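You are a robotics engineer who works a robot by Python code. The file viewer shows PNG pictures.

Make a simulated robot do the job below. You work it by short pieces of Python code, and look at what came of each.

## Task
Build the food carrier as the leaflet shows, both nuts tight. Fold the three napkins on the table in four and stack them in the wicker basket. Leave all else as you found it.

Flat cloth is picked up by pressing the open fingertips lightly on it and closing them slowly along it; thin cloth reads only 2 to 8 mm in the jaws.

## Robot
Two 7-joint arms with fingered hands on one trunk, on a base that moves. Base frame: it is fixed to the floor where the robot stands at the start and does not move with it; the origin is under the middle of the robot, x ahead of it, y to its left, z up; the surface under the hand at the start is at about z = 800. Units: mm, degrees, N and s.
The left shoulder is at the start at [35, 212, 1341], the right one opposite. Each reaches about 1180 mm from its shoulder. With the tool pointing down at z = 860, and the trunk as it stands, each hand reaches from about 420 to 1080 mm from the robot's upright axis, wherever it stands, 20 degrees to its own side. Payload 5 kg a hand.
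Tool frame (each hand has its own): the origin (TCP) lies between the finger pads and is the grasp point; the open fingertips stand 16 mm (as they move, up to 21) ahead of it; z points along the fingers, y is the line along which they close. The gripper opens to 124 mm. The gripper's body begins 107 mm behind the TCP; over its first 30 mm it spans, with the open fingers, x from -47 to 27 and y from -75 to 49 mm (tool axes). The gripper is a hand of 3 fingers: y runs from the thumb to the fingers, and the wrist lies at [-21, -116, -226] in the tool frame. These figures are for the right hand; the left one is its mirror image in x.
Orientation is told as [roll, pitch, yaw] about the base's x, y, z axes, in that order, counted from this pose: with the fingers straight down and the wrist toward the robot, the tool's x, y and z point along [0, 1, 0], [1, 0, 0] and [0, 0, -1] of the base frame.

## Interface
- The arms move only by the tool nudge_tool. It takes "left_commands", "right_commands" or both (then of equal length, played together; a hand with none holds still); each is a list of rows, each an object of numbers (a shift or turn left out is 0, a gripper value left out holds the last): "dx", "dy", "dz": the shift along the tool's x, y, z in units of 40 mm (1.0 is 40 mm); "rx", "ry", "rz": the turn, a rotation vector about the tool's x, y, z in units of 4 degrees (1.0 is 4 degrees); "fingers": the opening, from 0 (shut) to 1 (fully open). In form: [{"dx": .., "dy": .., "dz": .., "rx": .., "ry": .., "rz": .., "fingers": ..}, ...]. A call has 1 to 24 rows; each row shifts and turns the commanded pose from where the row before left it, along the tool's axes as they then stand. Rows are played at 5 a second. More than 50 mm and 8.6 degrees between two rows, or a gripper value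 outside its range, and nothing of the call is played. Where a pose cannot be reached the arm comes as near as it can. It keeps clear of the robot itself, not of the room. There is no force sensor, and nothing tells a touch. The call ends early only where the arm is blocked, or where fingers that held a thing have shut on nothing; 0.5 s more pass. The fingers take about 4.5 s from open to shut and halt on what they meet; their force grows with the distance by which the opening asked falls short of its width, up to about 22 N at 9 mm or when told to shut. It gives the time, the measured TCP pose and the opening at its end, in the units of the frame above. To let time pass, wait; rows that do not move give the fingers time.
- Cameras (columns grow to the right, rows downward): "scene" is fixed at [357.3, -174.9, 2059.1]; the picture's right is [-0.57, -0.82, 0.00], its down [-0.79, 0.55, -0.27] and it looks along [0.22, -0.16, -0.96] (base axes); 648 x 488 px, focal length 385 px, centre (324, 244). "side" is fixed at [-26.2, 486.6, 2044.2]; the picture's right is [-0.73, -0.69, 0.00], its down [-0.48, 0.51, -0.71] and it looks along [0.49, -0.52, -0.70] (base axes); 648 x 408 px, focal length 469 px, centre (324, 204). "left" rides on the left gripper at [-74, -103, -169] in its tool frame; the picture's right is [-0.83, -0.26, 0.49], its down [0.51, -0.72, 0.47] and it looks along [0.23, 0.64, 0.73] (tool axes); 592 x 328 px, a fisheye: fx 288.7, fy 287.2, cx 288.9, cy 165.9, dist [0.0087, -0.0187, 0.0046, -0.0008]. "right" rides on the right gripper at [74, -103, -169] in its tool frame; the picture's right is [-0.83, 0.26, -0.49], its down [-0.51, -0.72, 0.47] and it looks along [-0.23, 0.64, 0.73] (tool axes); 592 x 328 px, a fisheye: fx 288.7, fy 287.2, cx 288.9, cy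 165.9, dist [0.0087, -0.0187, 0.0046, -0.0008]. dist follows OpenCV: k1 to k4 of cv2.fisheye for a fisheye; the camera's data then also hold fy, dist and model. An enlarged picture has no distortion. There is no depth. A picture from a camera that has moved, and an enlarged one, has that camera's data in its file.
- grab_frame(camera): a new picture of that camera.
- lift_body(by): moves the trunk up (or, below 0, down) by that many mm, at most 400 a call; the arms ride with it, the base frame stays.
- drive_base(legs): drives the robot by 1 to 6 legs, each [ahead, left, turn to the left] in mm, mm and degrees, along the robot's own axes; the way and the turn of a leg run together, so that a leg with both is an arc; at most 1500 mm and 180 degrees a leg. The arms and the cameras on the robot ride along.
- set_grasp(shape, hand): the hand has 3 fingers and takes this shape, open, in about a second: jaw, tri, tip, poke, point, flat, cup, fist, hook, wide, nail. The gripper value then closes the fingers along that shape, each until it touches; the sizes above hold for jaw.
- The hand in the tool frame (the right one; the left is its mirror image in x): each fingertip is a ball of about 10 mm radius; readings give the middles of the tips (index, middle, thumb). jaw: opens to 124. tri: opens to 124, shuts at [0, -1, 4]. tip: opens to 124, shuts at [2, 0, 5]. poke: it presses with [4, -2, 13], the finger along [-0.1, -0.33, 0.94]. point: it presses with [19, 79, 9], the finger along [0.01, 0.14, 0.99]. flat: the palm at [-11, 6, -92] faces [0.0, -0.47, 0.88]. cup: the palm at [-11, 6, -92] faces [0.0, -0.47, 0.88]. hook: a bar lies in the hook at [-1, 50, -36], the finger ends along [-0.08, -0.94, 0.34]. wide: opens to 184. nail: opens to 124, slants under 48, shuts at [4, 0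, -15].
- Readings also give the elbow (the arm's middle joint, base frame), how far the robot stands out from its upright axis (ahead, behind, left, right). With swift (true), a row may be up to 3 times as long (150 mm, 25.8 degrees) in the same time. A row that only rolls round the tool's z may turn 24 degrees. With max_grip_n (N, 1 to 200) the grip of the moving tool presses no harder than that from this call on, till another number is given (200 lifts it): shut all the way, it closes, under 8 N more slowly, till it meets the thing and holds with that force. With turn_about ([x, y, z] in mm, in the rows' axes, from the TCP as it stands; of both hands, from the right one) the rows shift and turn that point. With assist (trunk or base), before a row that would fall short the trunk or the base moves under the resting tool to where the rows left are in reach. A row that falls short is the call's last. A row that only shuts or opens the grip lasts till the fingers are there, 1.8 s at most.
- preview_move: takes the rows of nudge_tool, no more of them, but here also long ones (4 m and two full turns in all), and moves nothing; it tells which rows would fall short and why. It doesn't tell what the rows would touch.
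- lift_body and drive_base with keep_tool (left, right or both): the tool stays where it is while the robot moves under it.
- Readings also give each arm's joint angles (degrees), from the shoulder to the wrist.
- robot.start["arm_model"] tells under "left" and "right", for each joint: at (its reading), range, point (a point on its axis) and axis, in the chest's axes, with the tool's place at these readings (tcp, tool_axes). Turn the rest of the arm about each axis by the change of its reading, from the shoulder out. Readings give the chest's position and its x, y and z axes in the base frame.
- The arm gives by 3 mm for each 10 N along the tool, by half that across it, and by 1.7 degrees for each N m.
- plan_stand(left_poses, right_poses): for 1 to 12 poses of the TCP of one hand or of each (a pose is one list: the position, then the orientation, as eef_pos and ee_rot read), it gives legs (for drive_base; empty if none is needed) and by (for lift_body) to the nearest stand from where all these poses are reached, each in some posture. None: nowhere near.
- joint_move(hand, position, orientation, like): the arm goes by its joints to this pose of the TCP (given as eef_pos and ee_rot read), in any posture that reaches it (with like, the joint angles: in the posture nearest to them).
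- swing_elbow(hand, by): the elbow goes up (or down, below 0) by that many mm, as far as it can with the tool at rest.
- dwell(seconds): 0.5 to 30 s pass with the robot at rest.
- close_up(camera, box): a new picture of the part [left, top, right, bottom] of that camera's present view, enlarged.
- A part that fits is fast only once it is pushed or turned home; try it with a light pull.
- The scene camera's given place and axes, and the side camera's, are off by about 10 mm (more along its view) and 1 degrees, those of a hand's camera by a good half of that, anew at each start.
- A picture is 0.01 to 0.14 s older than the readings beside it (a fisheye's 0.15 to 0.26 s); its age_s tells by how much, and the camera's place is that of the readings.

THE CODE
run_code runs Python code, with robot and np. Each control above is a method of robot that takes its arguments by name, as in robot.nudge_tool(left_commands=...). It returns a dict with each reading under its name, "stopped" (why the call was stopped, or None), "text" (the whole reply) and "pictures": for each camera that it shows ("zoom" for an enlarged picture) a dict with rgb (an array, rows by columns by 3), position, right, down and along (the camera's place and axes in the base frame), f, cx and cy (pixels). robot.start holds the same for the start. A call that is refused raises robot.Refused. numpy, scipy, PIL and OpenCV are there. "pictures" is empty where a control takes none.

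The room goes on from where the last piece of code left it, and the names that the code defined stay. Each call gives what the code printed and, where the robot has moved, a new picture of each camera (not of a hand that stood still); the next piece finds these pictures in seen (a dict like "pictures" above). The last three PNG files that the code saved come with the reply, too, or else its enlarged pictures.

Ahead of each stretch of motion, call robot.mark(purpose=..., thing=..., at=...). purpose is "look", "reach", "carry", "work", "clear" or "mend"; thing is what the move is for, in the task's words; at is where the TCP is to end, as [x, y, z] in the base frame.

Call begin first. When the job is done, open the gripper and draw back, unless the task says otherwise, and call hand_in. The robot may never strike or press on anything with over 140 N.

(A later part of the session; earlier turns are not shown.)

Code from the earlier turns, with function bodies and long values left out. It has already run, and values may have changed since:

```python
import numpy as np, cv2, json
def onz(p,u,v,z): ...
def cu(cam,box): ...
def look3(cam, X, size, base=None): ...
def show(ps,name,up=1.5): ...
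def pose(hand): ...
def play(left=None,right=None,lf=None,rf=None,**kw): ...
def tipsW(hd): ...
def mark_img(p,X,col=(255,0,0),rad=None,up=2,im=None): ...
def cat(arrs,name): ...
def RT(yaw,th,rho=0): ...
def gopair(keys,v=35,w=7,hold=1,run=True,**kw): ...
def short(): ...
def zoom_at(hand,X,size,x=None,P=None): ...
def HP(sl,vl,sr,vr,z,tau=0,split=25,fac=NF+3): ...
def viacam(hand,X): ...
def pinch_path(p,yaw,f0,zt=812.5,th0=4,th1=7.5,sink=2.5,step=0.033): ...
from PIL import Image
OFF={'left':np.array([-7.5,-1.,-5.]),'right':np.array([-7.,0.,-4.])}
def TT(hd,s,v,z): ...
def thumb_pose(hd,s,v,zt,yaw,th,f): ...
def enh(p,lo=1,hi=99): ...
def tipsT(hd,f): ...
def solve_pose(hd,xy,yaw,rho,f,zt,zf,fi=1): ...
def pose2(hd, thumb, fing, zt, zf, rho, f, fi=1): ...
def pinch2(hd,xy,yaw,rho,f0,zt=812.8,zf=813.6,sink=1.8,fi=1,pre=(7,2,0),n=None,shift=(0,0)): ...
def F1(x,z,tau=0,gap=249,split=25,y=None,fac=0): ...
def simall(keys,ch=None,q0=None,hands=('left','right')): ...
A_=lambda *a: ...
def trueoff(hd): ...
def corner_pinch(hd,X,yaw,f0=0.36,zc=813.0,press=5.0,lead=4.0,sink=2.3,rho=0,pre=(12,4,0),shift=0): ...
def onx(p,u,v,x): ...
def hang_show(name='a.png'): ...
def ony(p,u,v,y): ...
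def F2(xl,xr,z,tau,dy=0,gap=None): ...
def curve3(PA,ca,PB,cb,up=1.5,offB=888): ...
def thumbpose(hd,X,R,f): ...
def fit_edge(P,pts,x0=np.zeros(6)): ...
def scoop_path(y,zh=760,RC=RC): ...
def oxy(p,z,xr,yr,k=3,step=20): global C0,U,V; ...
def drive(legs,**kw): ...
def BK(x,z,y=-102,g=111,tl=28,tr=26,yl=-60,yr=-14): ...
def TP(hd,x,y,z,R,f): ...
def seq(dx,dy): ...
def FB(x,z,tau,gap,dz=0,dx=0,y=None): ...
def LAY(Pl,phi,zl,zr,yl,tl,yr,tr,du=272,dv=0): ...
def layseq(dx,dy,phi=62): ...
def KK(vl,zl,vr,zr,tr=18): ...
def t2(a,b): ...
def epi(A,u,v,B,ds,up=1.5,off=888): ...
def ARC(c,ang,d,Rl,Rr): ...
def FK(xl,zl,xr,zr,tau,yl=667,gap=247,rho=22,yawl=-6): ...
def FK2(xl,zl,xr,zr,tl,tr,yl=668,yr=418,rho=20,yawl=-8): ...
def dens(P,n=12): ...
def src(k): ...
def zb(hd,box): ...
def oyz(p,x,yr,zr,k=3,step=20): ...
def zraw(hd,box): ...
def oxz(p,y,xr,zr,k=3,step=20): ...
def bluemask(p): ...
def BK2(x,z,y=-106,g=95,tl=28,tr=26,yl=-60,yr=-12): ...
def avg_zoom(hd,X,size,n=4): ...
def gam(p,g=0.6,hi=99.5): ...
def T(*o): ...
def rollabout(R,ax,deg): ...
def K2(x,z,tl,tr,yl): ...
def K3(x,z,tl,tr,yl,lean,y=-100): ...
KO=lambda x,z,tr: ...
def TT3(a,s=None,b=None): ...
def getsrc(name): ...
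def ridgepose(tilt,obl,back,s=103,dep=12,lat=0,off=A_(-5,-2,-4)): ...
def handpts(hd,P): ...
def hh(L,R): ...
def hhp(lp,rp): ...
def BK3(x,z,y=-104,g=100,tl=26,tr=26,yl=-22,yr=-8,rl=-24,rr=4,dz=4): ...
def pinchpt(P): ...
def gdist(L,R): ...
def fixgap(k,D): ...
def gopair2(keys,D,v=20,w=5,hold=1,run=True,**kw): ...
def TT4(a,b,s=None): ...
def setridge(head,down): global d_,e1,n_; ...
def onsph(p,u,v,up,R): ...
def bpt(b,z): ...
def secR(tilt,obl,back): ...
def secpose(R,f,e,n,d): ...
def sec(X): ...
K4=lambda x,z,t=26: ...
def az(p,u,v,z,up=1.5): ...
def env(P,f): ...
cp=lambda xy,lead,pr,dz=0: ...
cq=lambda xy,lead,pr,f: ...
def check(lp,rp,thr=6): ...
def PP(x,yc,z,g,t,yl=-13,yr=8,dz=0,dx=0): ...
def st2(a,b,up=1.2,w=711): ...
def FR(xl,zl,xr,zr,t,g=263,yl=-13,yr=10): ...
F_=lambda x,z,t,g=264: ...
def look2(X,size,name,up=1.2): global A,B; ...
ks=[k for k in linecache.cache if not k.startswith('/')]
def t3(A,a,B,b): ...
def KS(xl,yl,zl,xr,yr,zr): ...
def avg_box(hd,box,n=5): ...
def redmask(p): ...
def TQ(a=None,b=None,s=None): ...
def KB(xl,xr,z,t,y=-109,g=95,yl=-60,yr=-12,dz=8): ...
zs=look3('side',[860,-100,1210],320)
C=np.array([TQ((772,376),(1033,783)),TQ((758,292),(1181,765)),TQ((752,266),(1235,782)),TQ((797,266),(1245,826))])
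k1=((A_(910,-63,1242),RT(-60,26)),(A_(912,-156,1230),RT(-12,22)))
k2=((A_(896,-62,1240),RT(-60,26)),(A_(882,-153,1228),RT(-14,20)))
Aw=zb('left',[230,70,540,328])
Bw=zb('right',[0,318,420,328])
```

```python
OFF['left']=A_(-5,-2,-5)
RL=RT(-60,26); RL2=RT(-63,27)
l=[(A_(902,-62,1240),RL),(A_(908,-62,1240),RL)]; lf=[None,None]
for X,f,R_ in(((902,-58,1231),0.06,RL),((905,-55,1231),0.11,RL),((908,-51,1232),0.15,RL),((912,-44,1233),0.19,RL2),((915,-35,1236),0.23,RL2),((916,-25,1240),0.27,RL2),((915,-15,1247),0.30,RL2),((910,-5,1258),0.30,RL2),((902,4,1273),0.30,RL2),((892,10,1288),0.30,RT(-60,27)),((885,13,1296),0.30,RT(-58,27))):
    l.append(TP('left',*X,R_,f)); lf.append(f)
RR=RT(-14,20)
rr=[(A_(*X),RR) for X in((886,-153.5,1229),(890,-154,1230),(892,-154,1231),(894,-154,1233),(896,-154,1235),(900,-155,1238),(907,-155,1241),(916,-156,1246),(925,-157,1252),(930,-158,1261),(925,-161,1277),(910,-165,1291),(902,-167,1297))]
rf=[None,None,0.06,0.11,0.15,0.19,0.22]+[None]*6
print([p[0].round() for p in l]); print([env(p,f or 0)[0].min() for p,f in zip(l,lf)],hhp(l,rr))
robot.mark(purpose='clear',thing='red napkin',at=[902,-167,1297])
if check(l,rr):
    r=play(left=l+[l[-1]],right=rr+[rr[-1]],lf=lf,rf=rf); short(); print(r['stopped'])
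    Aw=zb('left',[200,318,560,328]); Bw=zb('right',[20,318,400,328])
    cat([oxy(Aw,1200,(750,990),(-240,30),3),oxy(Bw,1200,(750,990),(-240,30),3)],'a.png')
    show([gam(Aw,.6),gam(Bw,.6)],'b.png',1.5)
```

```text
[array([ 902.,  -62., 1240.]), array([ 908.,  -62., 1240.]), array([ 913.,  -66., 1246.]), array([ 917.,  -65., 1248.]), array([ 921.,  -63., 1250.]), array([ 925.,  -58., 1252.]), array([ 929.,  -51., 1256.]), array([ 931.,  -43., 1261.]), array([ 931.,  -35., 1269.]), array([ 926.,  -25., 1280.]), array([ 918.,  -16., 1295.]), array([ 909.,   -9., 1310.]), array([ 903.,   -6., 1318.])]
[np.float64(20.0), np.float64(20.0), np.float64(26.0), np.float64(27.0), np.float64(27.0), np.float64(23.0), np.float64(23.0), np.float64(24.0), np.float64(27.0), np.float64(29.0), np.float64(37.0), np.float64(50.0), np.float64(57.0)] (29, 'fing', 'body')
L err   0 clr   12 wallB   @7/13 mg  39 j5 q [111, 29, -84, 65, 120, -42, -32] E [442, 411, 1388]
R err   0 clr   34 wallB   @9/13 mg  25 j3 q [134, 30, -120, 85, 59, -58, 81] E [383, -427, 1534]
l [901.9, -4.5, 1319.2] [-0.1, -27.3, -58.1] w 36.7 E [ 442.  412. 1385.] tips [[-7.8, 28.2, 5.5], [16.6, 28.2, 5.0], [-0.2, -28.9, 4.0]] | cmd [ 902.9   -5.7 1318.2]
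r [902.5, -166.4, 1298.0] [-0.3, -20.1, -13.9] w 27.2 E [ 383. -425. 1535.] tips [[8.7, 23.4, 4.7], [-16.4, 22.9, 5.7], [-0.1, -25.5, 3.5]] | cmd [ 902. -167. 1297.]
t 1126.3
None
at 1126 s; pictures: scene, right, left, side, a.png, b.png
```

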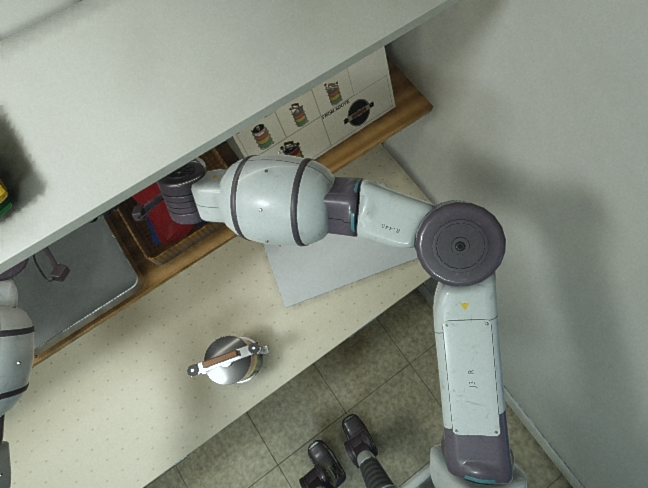

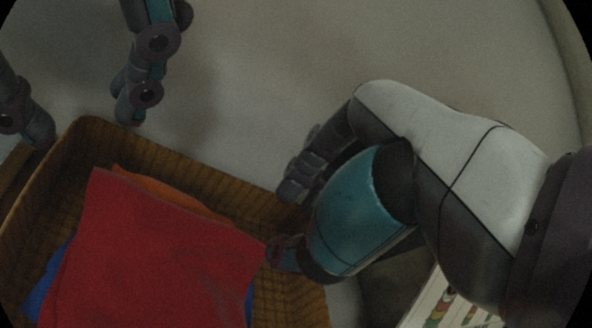

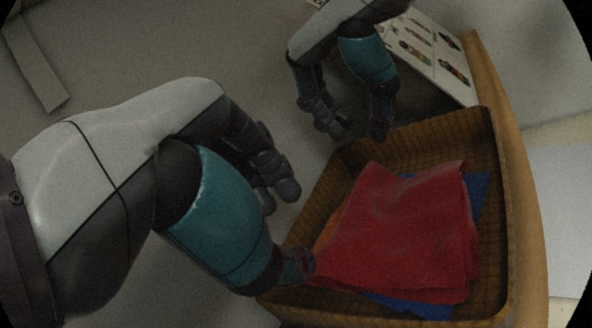

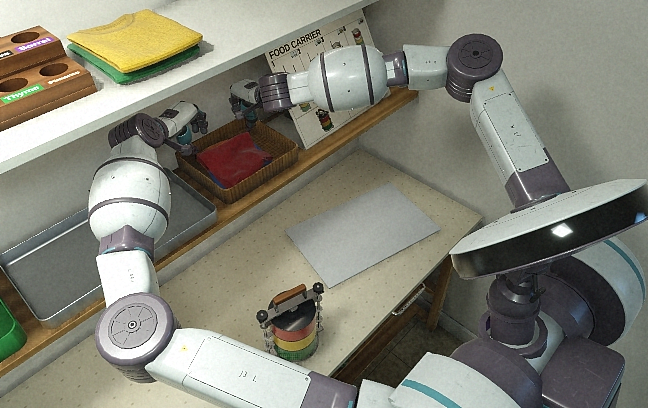

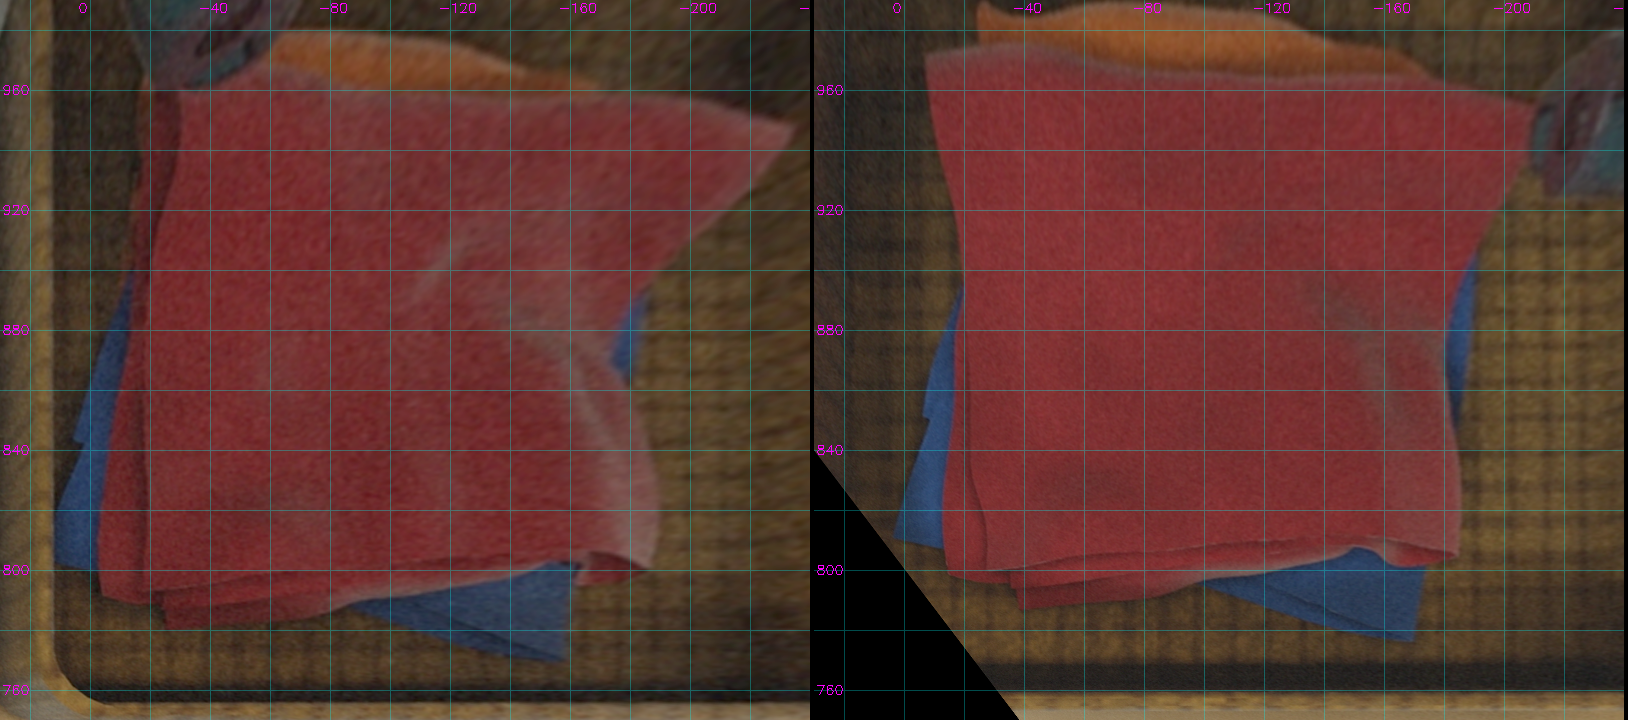

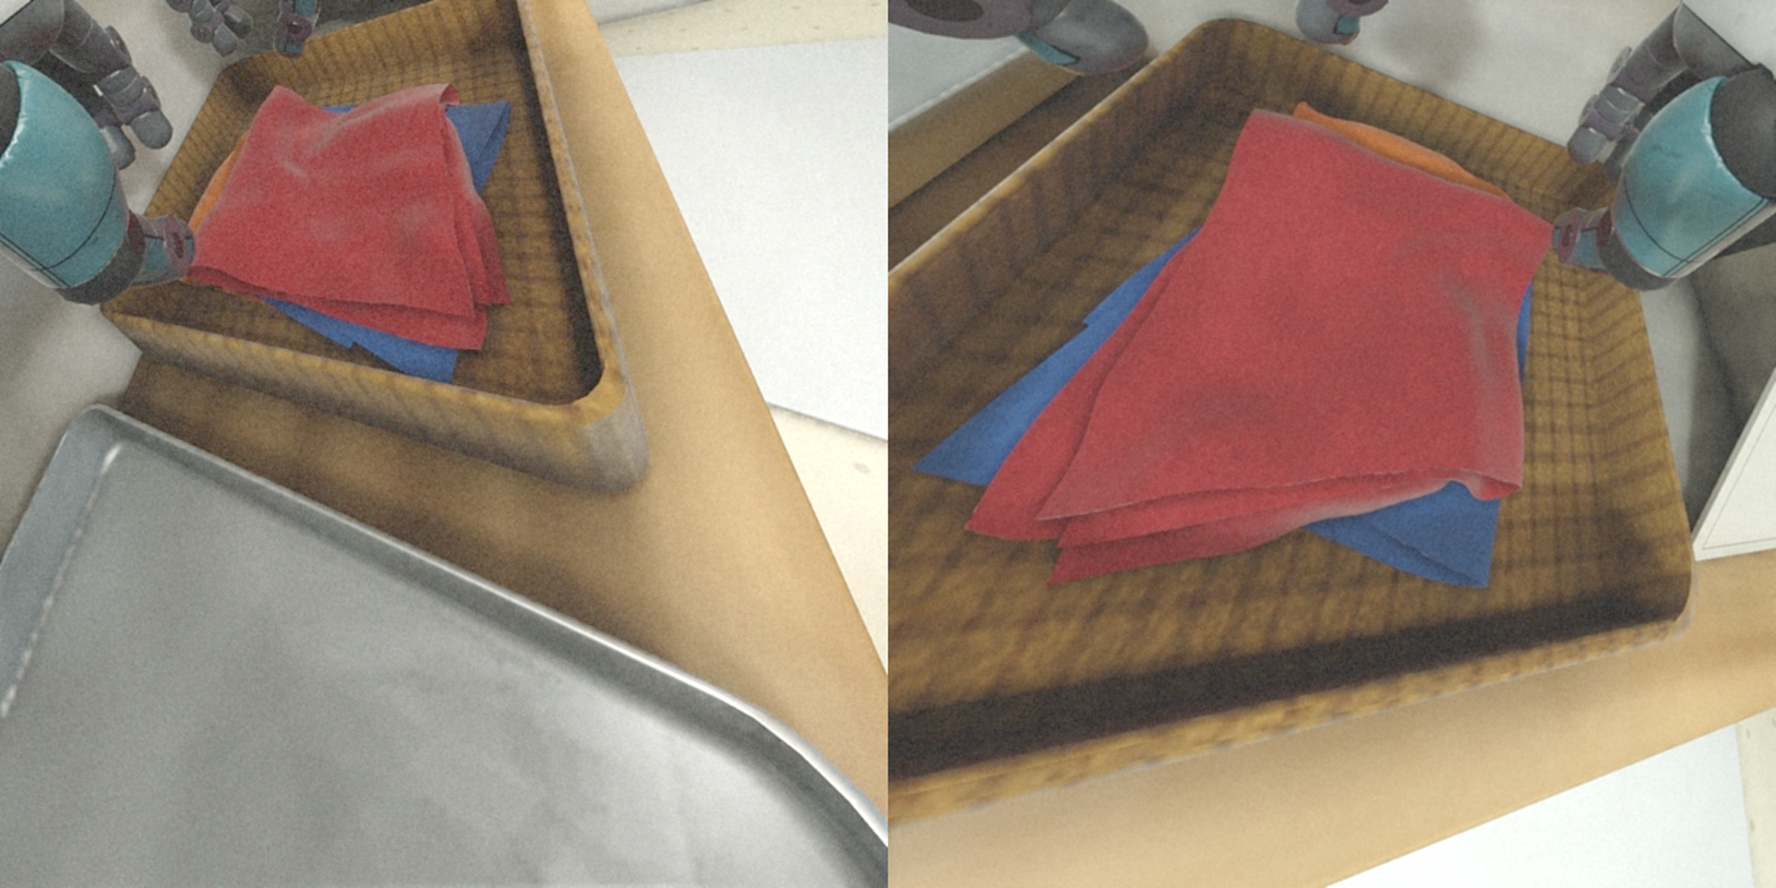

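```python
A,B=Aw,Bw; gp=A_(870,-100,1200)
C=np.array([TQ((484,349),(966,529)),TQ((474,317),(1036,520)),TQ((476,303),(1056,547)),TQ((509,304),(1050,584))]); print(np.linalg.norm(C[:,None]-C[None],axis=2).round())
TQ((277,86),(1556,226)); TQ((447,85),(1521,487)); TQ((509,102),(1488,587))
zs=look3('side',[865,-100,1210],300); show([gam(zs,.6)],'a.png',1.8)
def epiS(b,z): return onz(B,(b[0]-888+.5)/1.5-.5,(b[1]+.5)/1.5-.5,z)
im=mark_img(dict(zs,rgb=gam(zs,.6)),[epiS((1254,110),z) for z in (1200,1210,1220,1230,1240,1250)],(255,255,0),0.7,1.8)
im=mark_img(zs,[epiS((1556,226),z) for z in (1200,1210,1220,1230,1240,1250)],(0,255,0),0.7,1.8,im)
im=mark_img(zs,[epiS((1302,102),z) for z in (1200,1210,1220,1230,1240,1250)],(0,255,255),0.7,1.8,im)
show([im],'a.png',1)
```

```text
[ 797.2  -12.3 1183.3] [3.6, 3.6] d from grip 115
[ 799.2  -26.  1184.3] [2.8, 2.8] d from grip 104
[ 795.9  -33.9 1182.8] [0.2, 0.2] d from grip 101
[ 786.2  -37.4 1178.9] [2.6, 2.6] d from grip 107
[[ 0. 14. 22. 28.]
 [14.  0.  9. 18.]
 [22.  9.  0. 11.]
 [28. 18. 11.  0.]]
[ 925.2 -191.6 1228.8] [3.9, 3.9] d from grip 111
[ 803.4 -184.4 1200.1] [1.8, 1.8] d from grip 108
[ 774.3 -180.5 1179.7] [2.7, 2.7] d from grip 127
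at 1126 s; pictures: a.png
```

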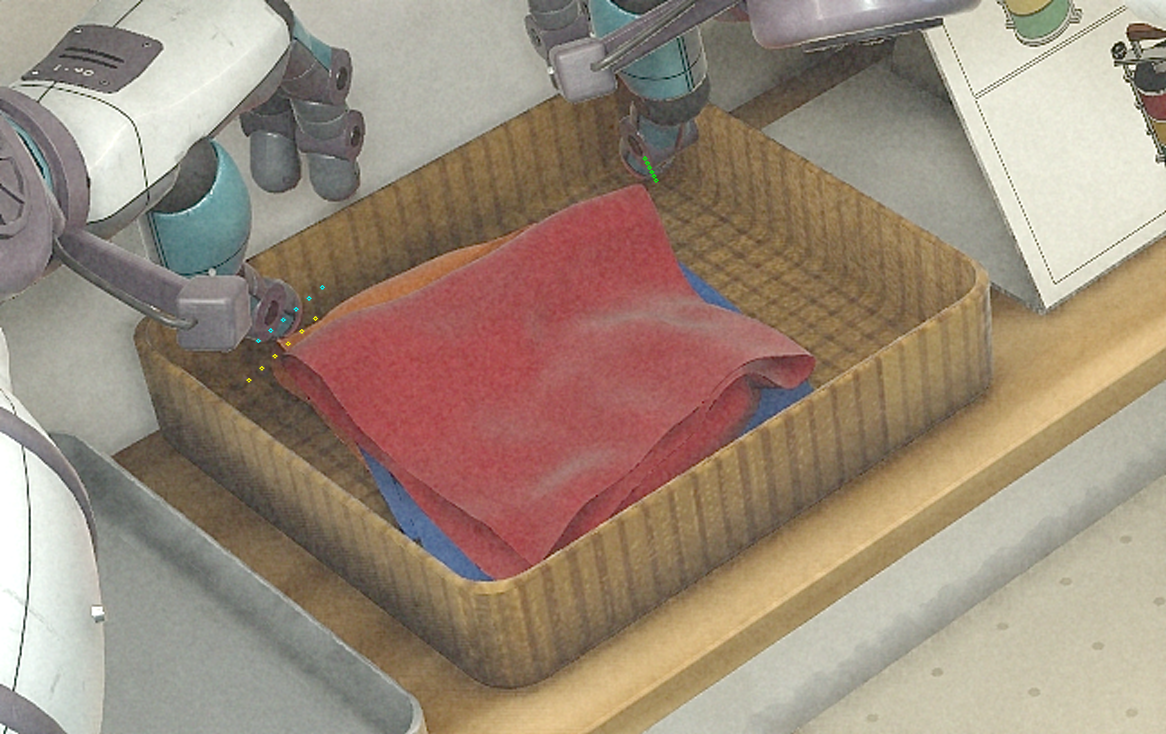

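```python
k1=((A_(800,40,1330),RT(-50,26)),(A_(800,-178,1320),RT(-12,20)))
k2=((A_(660,170,1310),RT(-32,22)),(A_(660,-230,1305),RT(-4,18)))
k3=((A_(560,300,1250),RT(-15,18)),(A_(560,-300,1250),RT(6,18)))
robot.mark(purpose='clear',thing='napkins in the basket',at=[560,-300,1250])
gopair([k1,k2,k3],v=32,w=6,hold=5,lf=[None]*3+[1.0],rf=[None]*3+[1.0])
zc_=look3('scene',[865,-100,1205],320); zs=look3('side',[865,-100,1205],320); show([gam(zc_,.6),gam(zs,.6)],'a.png',1.4)
zc2=look3('scene',[517,46,930],330); zs2=look3('side',[517,46,920],330); show([gam(zc2,.7),gam(zs2,.7)],'b.png',1.4)
```

```text
rows 17
L err   0 clr   49 upshelf @4/17 mg   9 j4 q [136, 84, -109, 134, 63, -53, 47] E [90, 687, 1376]
R err   0 clr   38 upshelf @0/17 mg   8 j4 q [152, 79, -127, 136, 56, -57, 61] E [91, -673, 1413]
l [558.9, 300.3, 1250.4] [0.2, -17.9, -15.0] w 118.3 E [  90.  688. 1373.] tips [[-9.8, 71.2, 3.7], [15.6, 72.8, 4.7], [0.4, -73.2, 3.2]] | cmd [ 560.  300. 1250.]
r [560.0, -298.7, 1249.9] [0.2, -18.0, 5.8] w 118.7 E [  95. -674. 1399.] tips [[8.9, 71.3, 4.1], [-16.5, 71.0, 5.6], [0.0, -71.9, 1.3]] | cmd [ 560. -300. 1250.]
t 1130.9
at 1131 s; pictures: scene, right, left, side, a.png, b.png
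```

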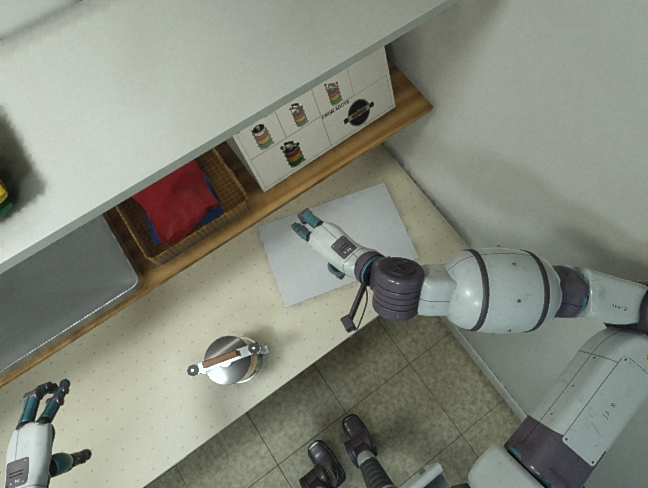

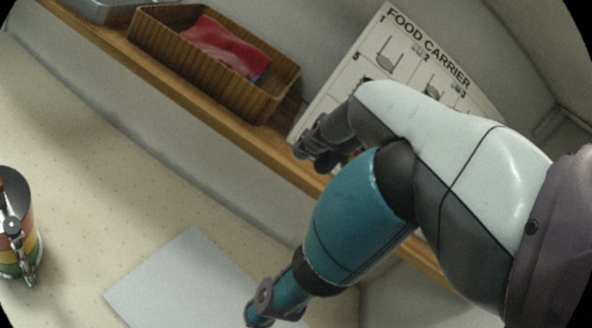

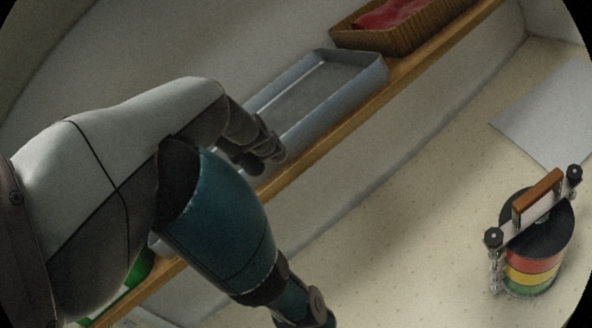

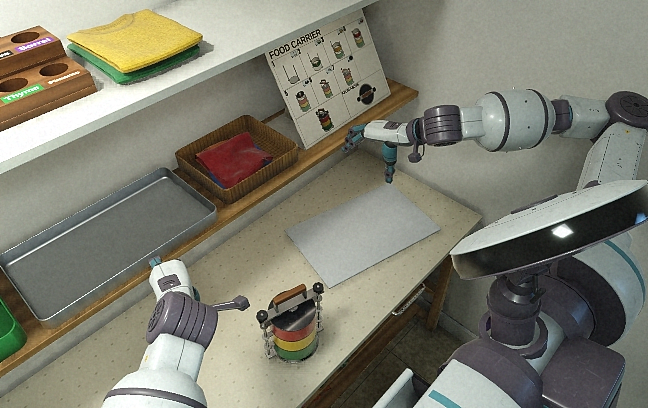

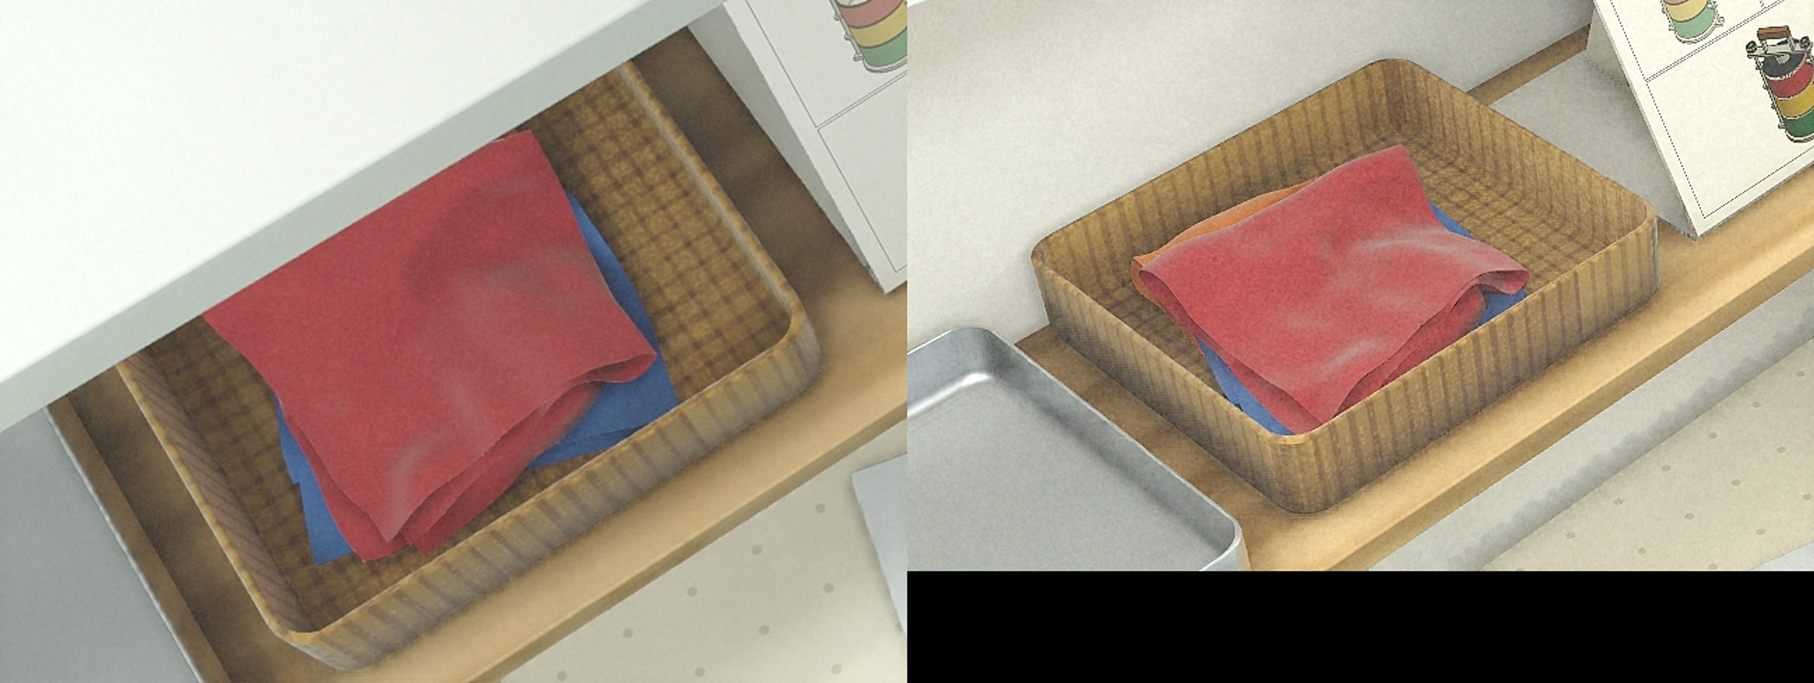

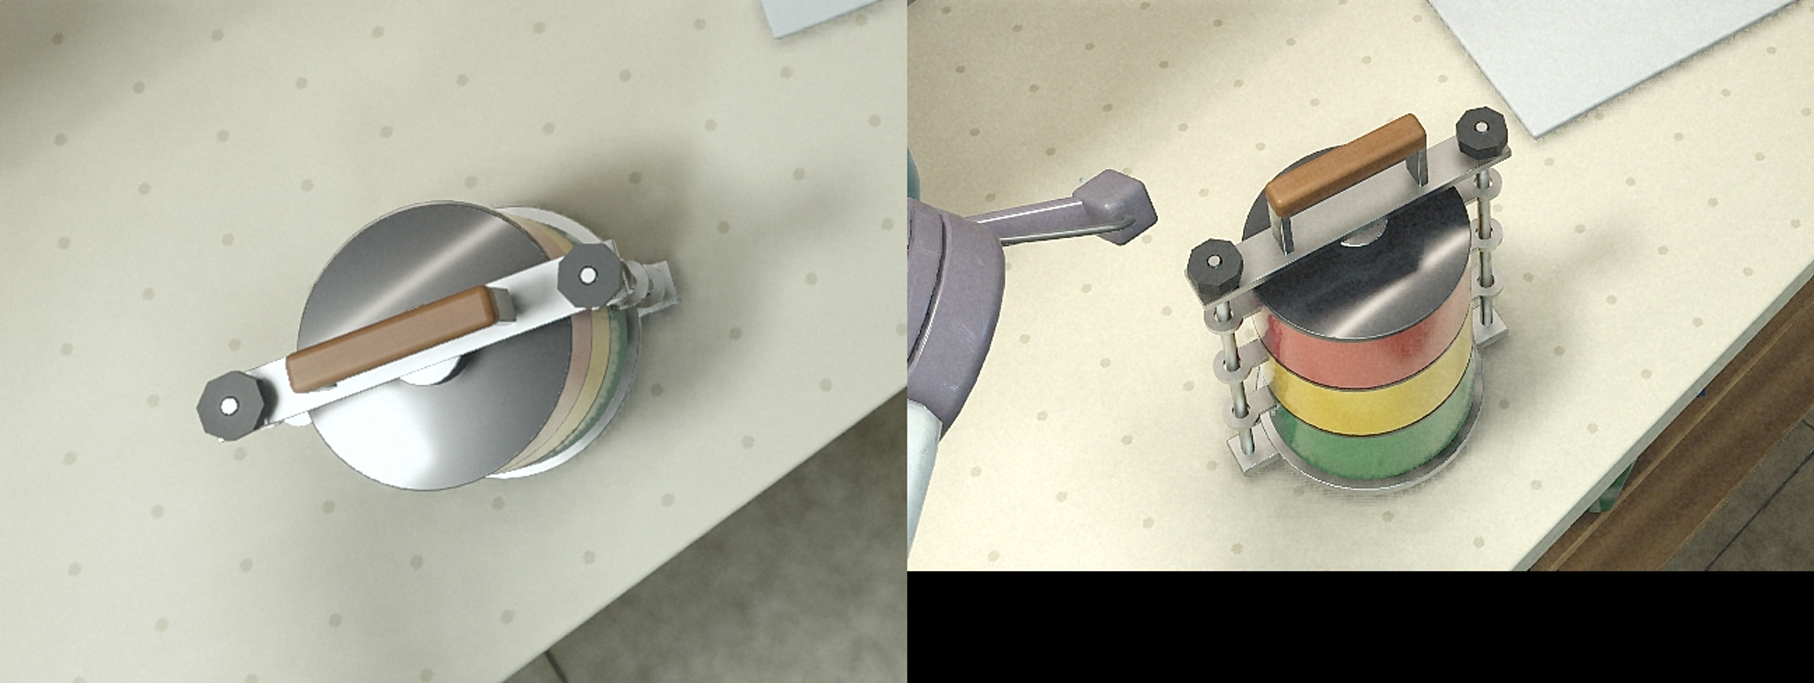

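```python
s0=robot.start['pictures']; ps=robot.grab_frame(camera='scene')['pictures']['scene']; pd=robot.grab_frame(camera='side')['pictures']['side']
top=np.hstack([s0['scene']['rgb'],ps['rgb']]); bot=np.hstack([s0['side']['rgb'],pd['rgb']])
Image.fromarray(cv2.resize(np.vstack([top,bot]),None,fx=1.35,fy=1.35,interpolation=cv2.INTER_CUBIC)).save('a.png')
lf_=cu('side',[262,5,398,150]); lf2=cu('scene',[232,45,400,195]); show([gam(lf_,.8),gam(lf2,.8)],'b.png',1.4)
a=zoom_at('left',[520,50,960],260); b=zoom_at('right',[510,20,950],200); show([gam(a,.6),gam(b,.6)],'c.png',1.5)
```

```text
at 1131 s; pictures: a.png, b.png, c.png
```

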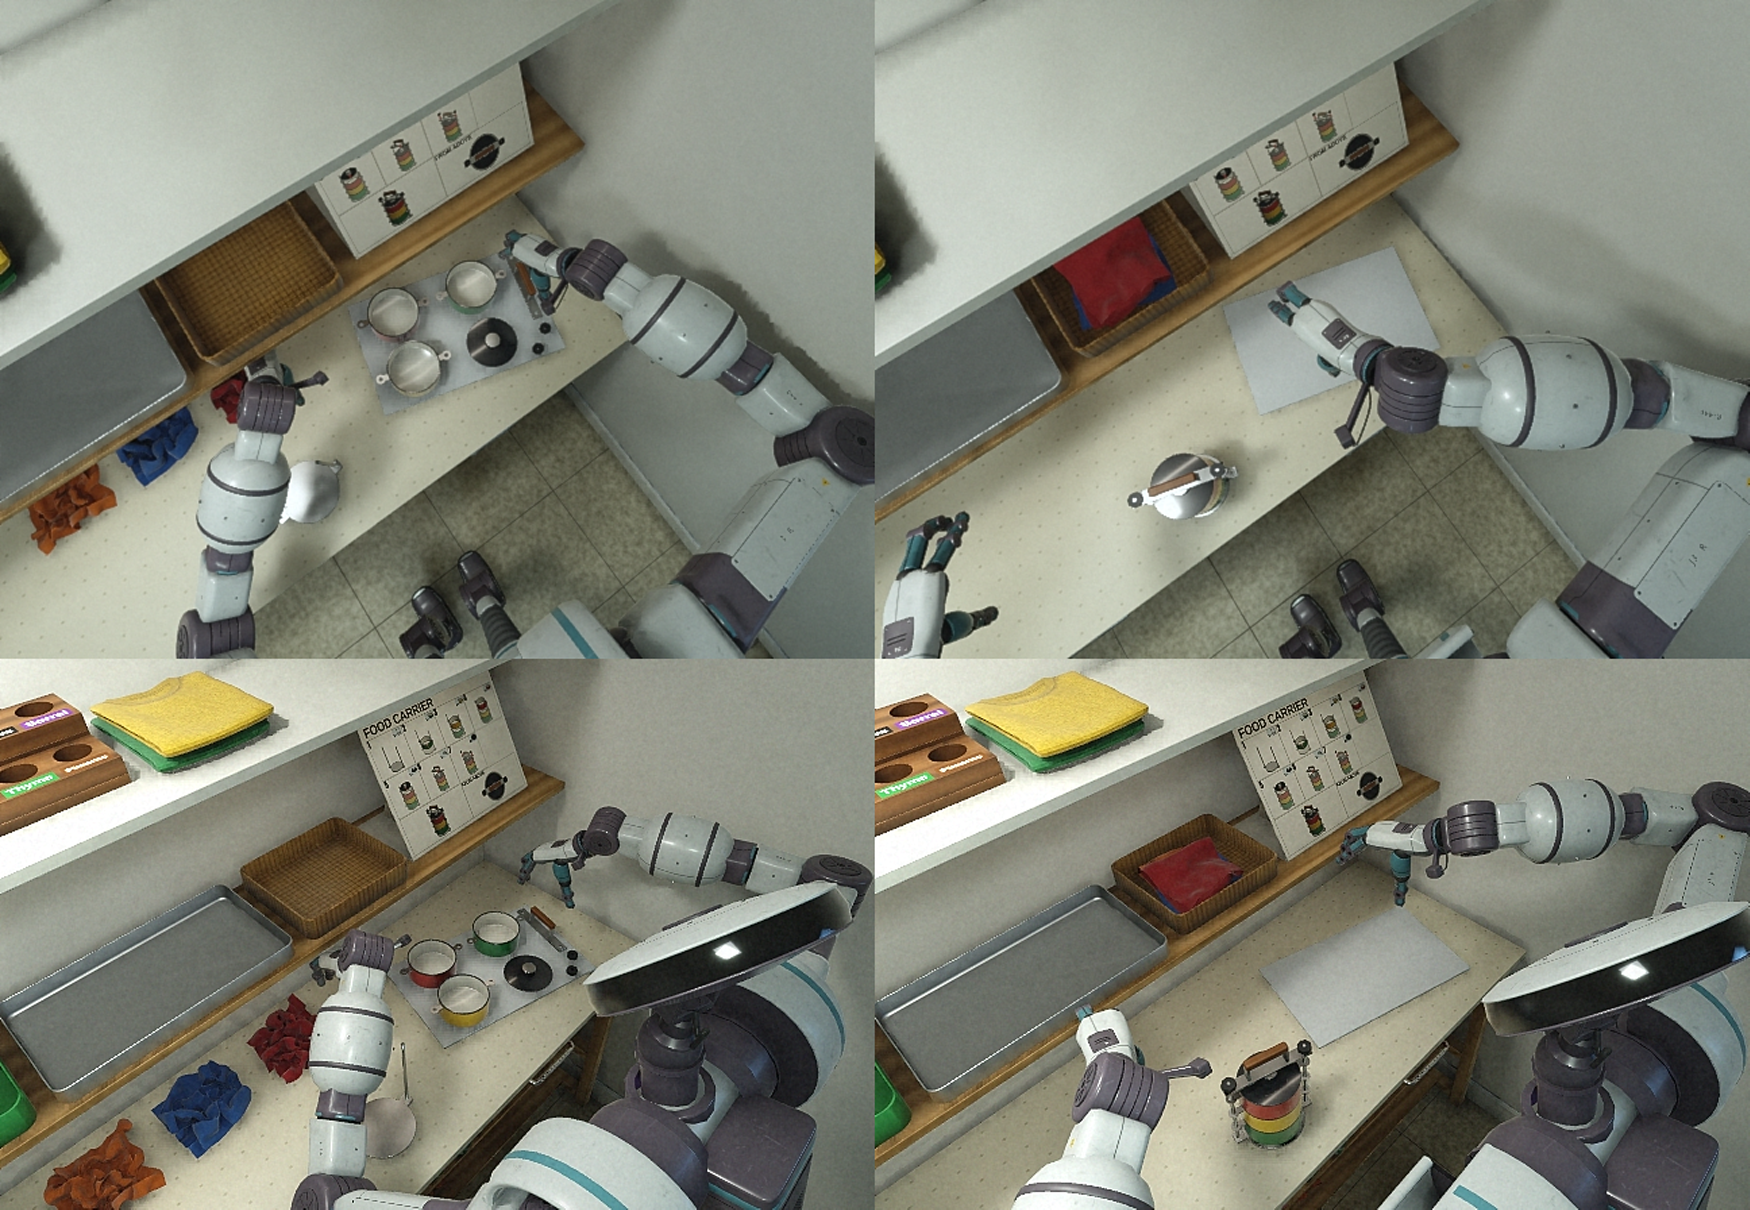

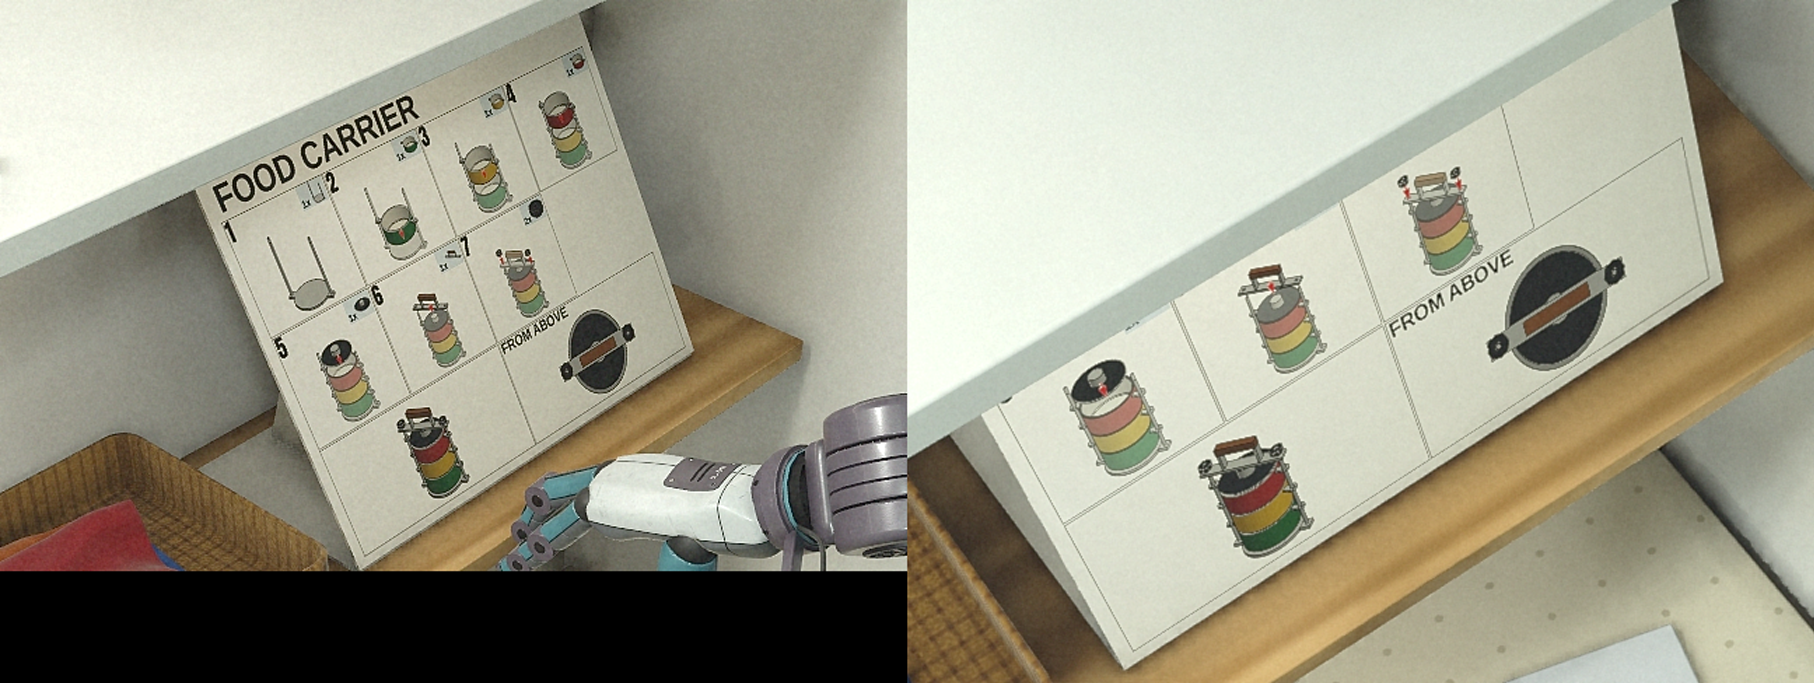

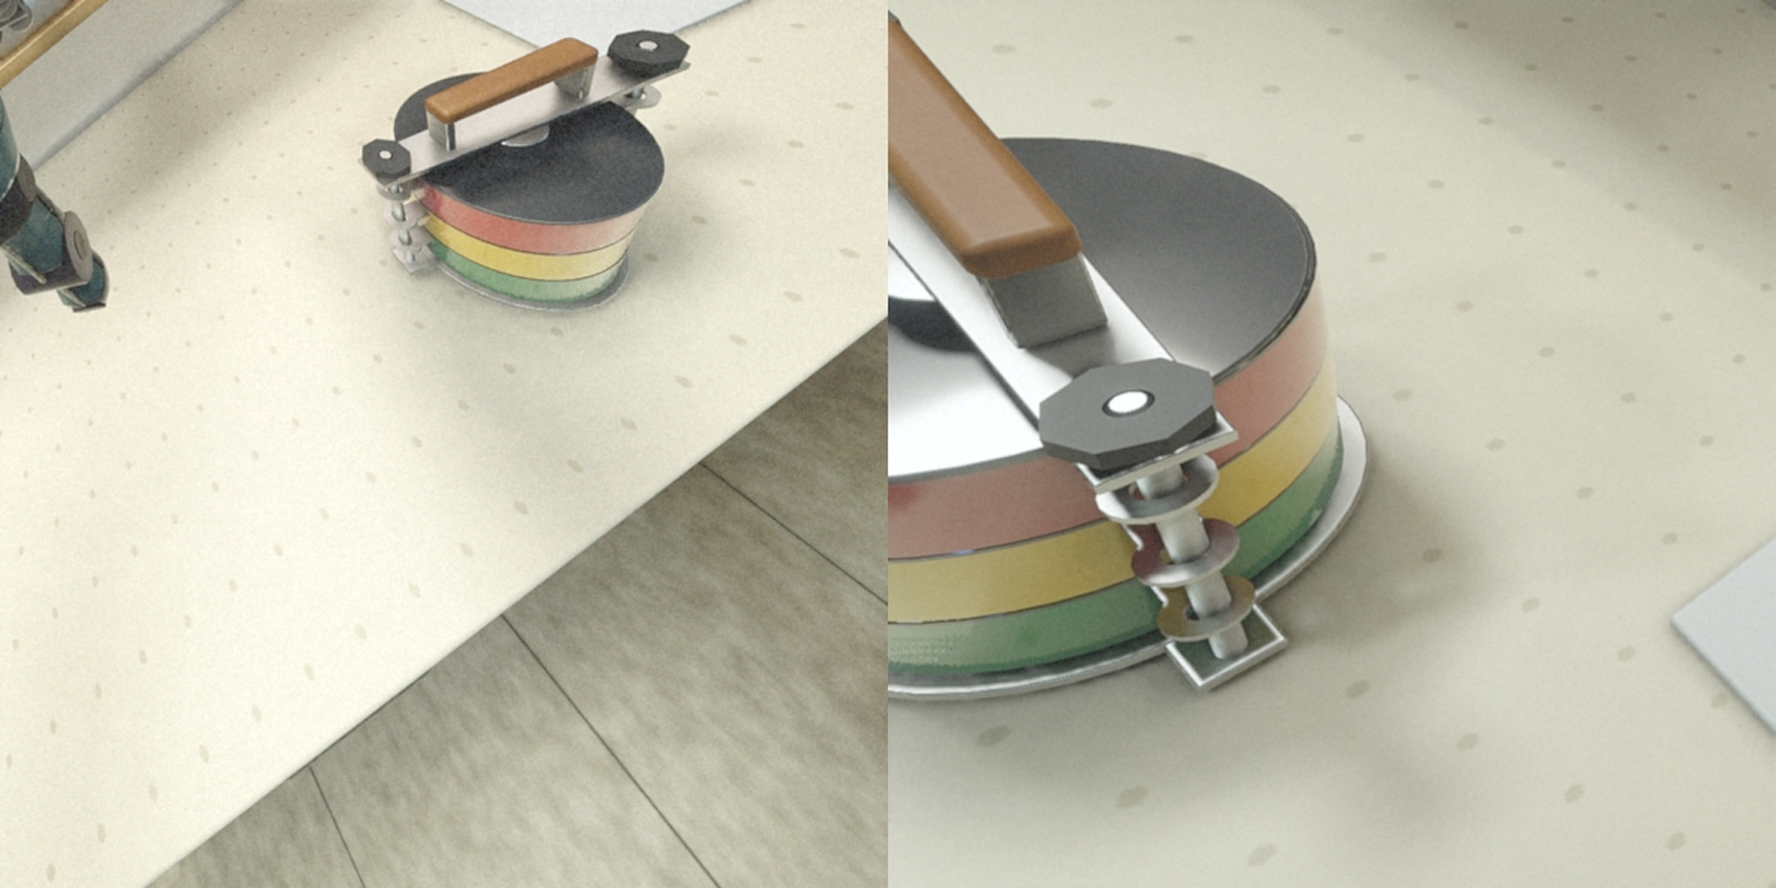

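Request:
hand_in()

```text
Handed in.
```

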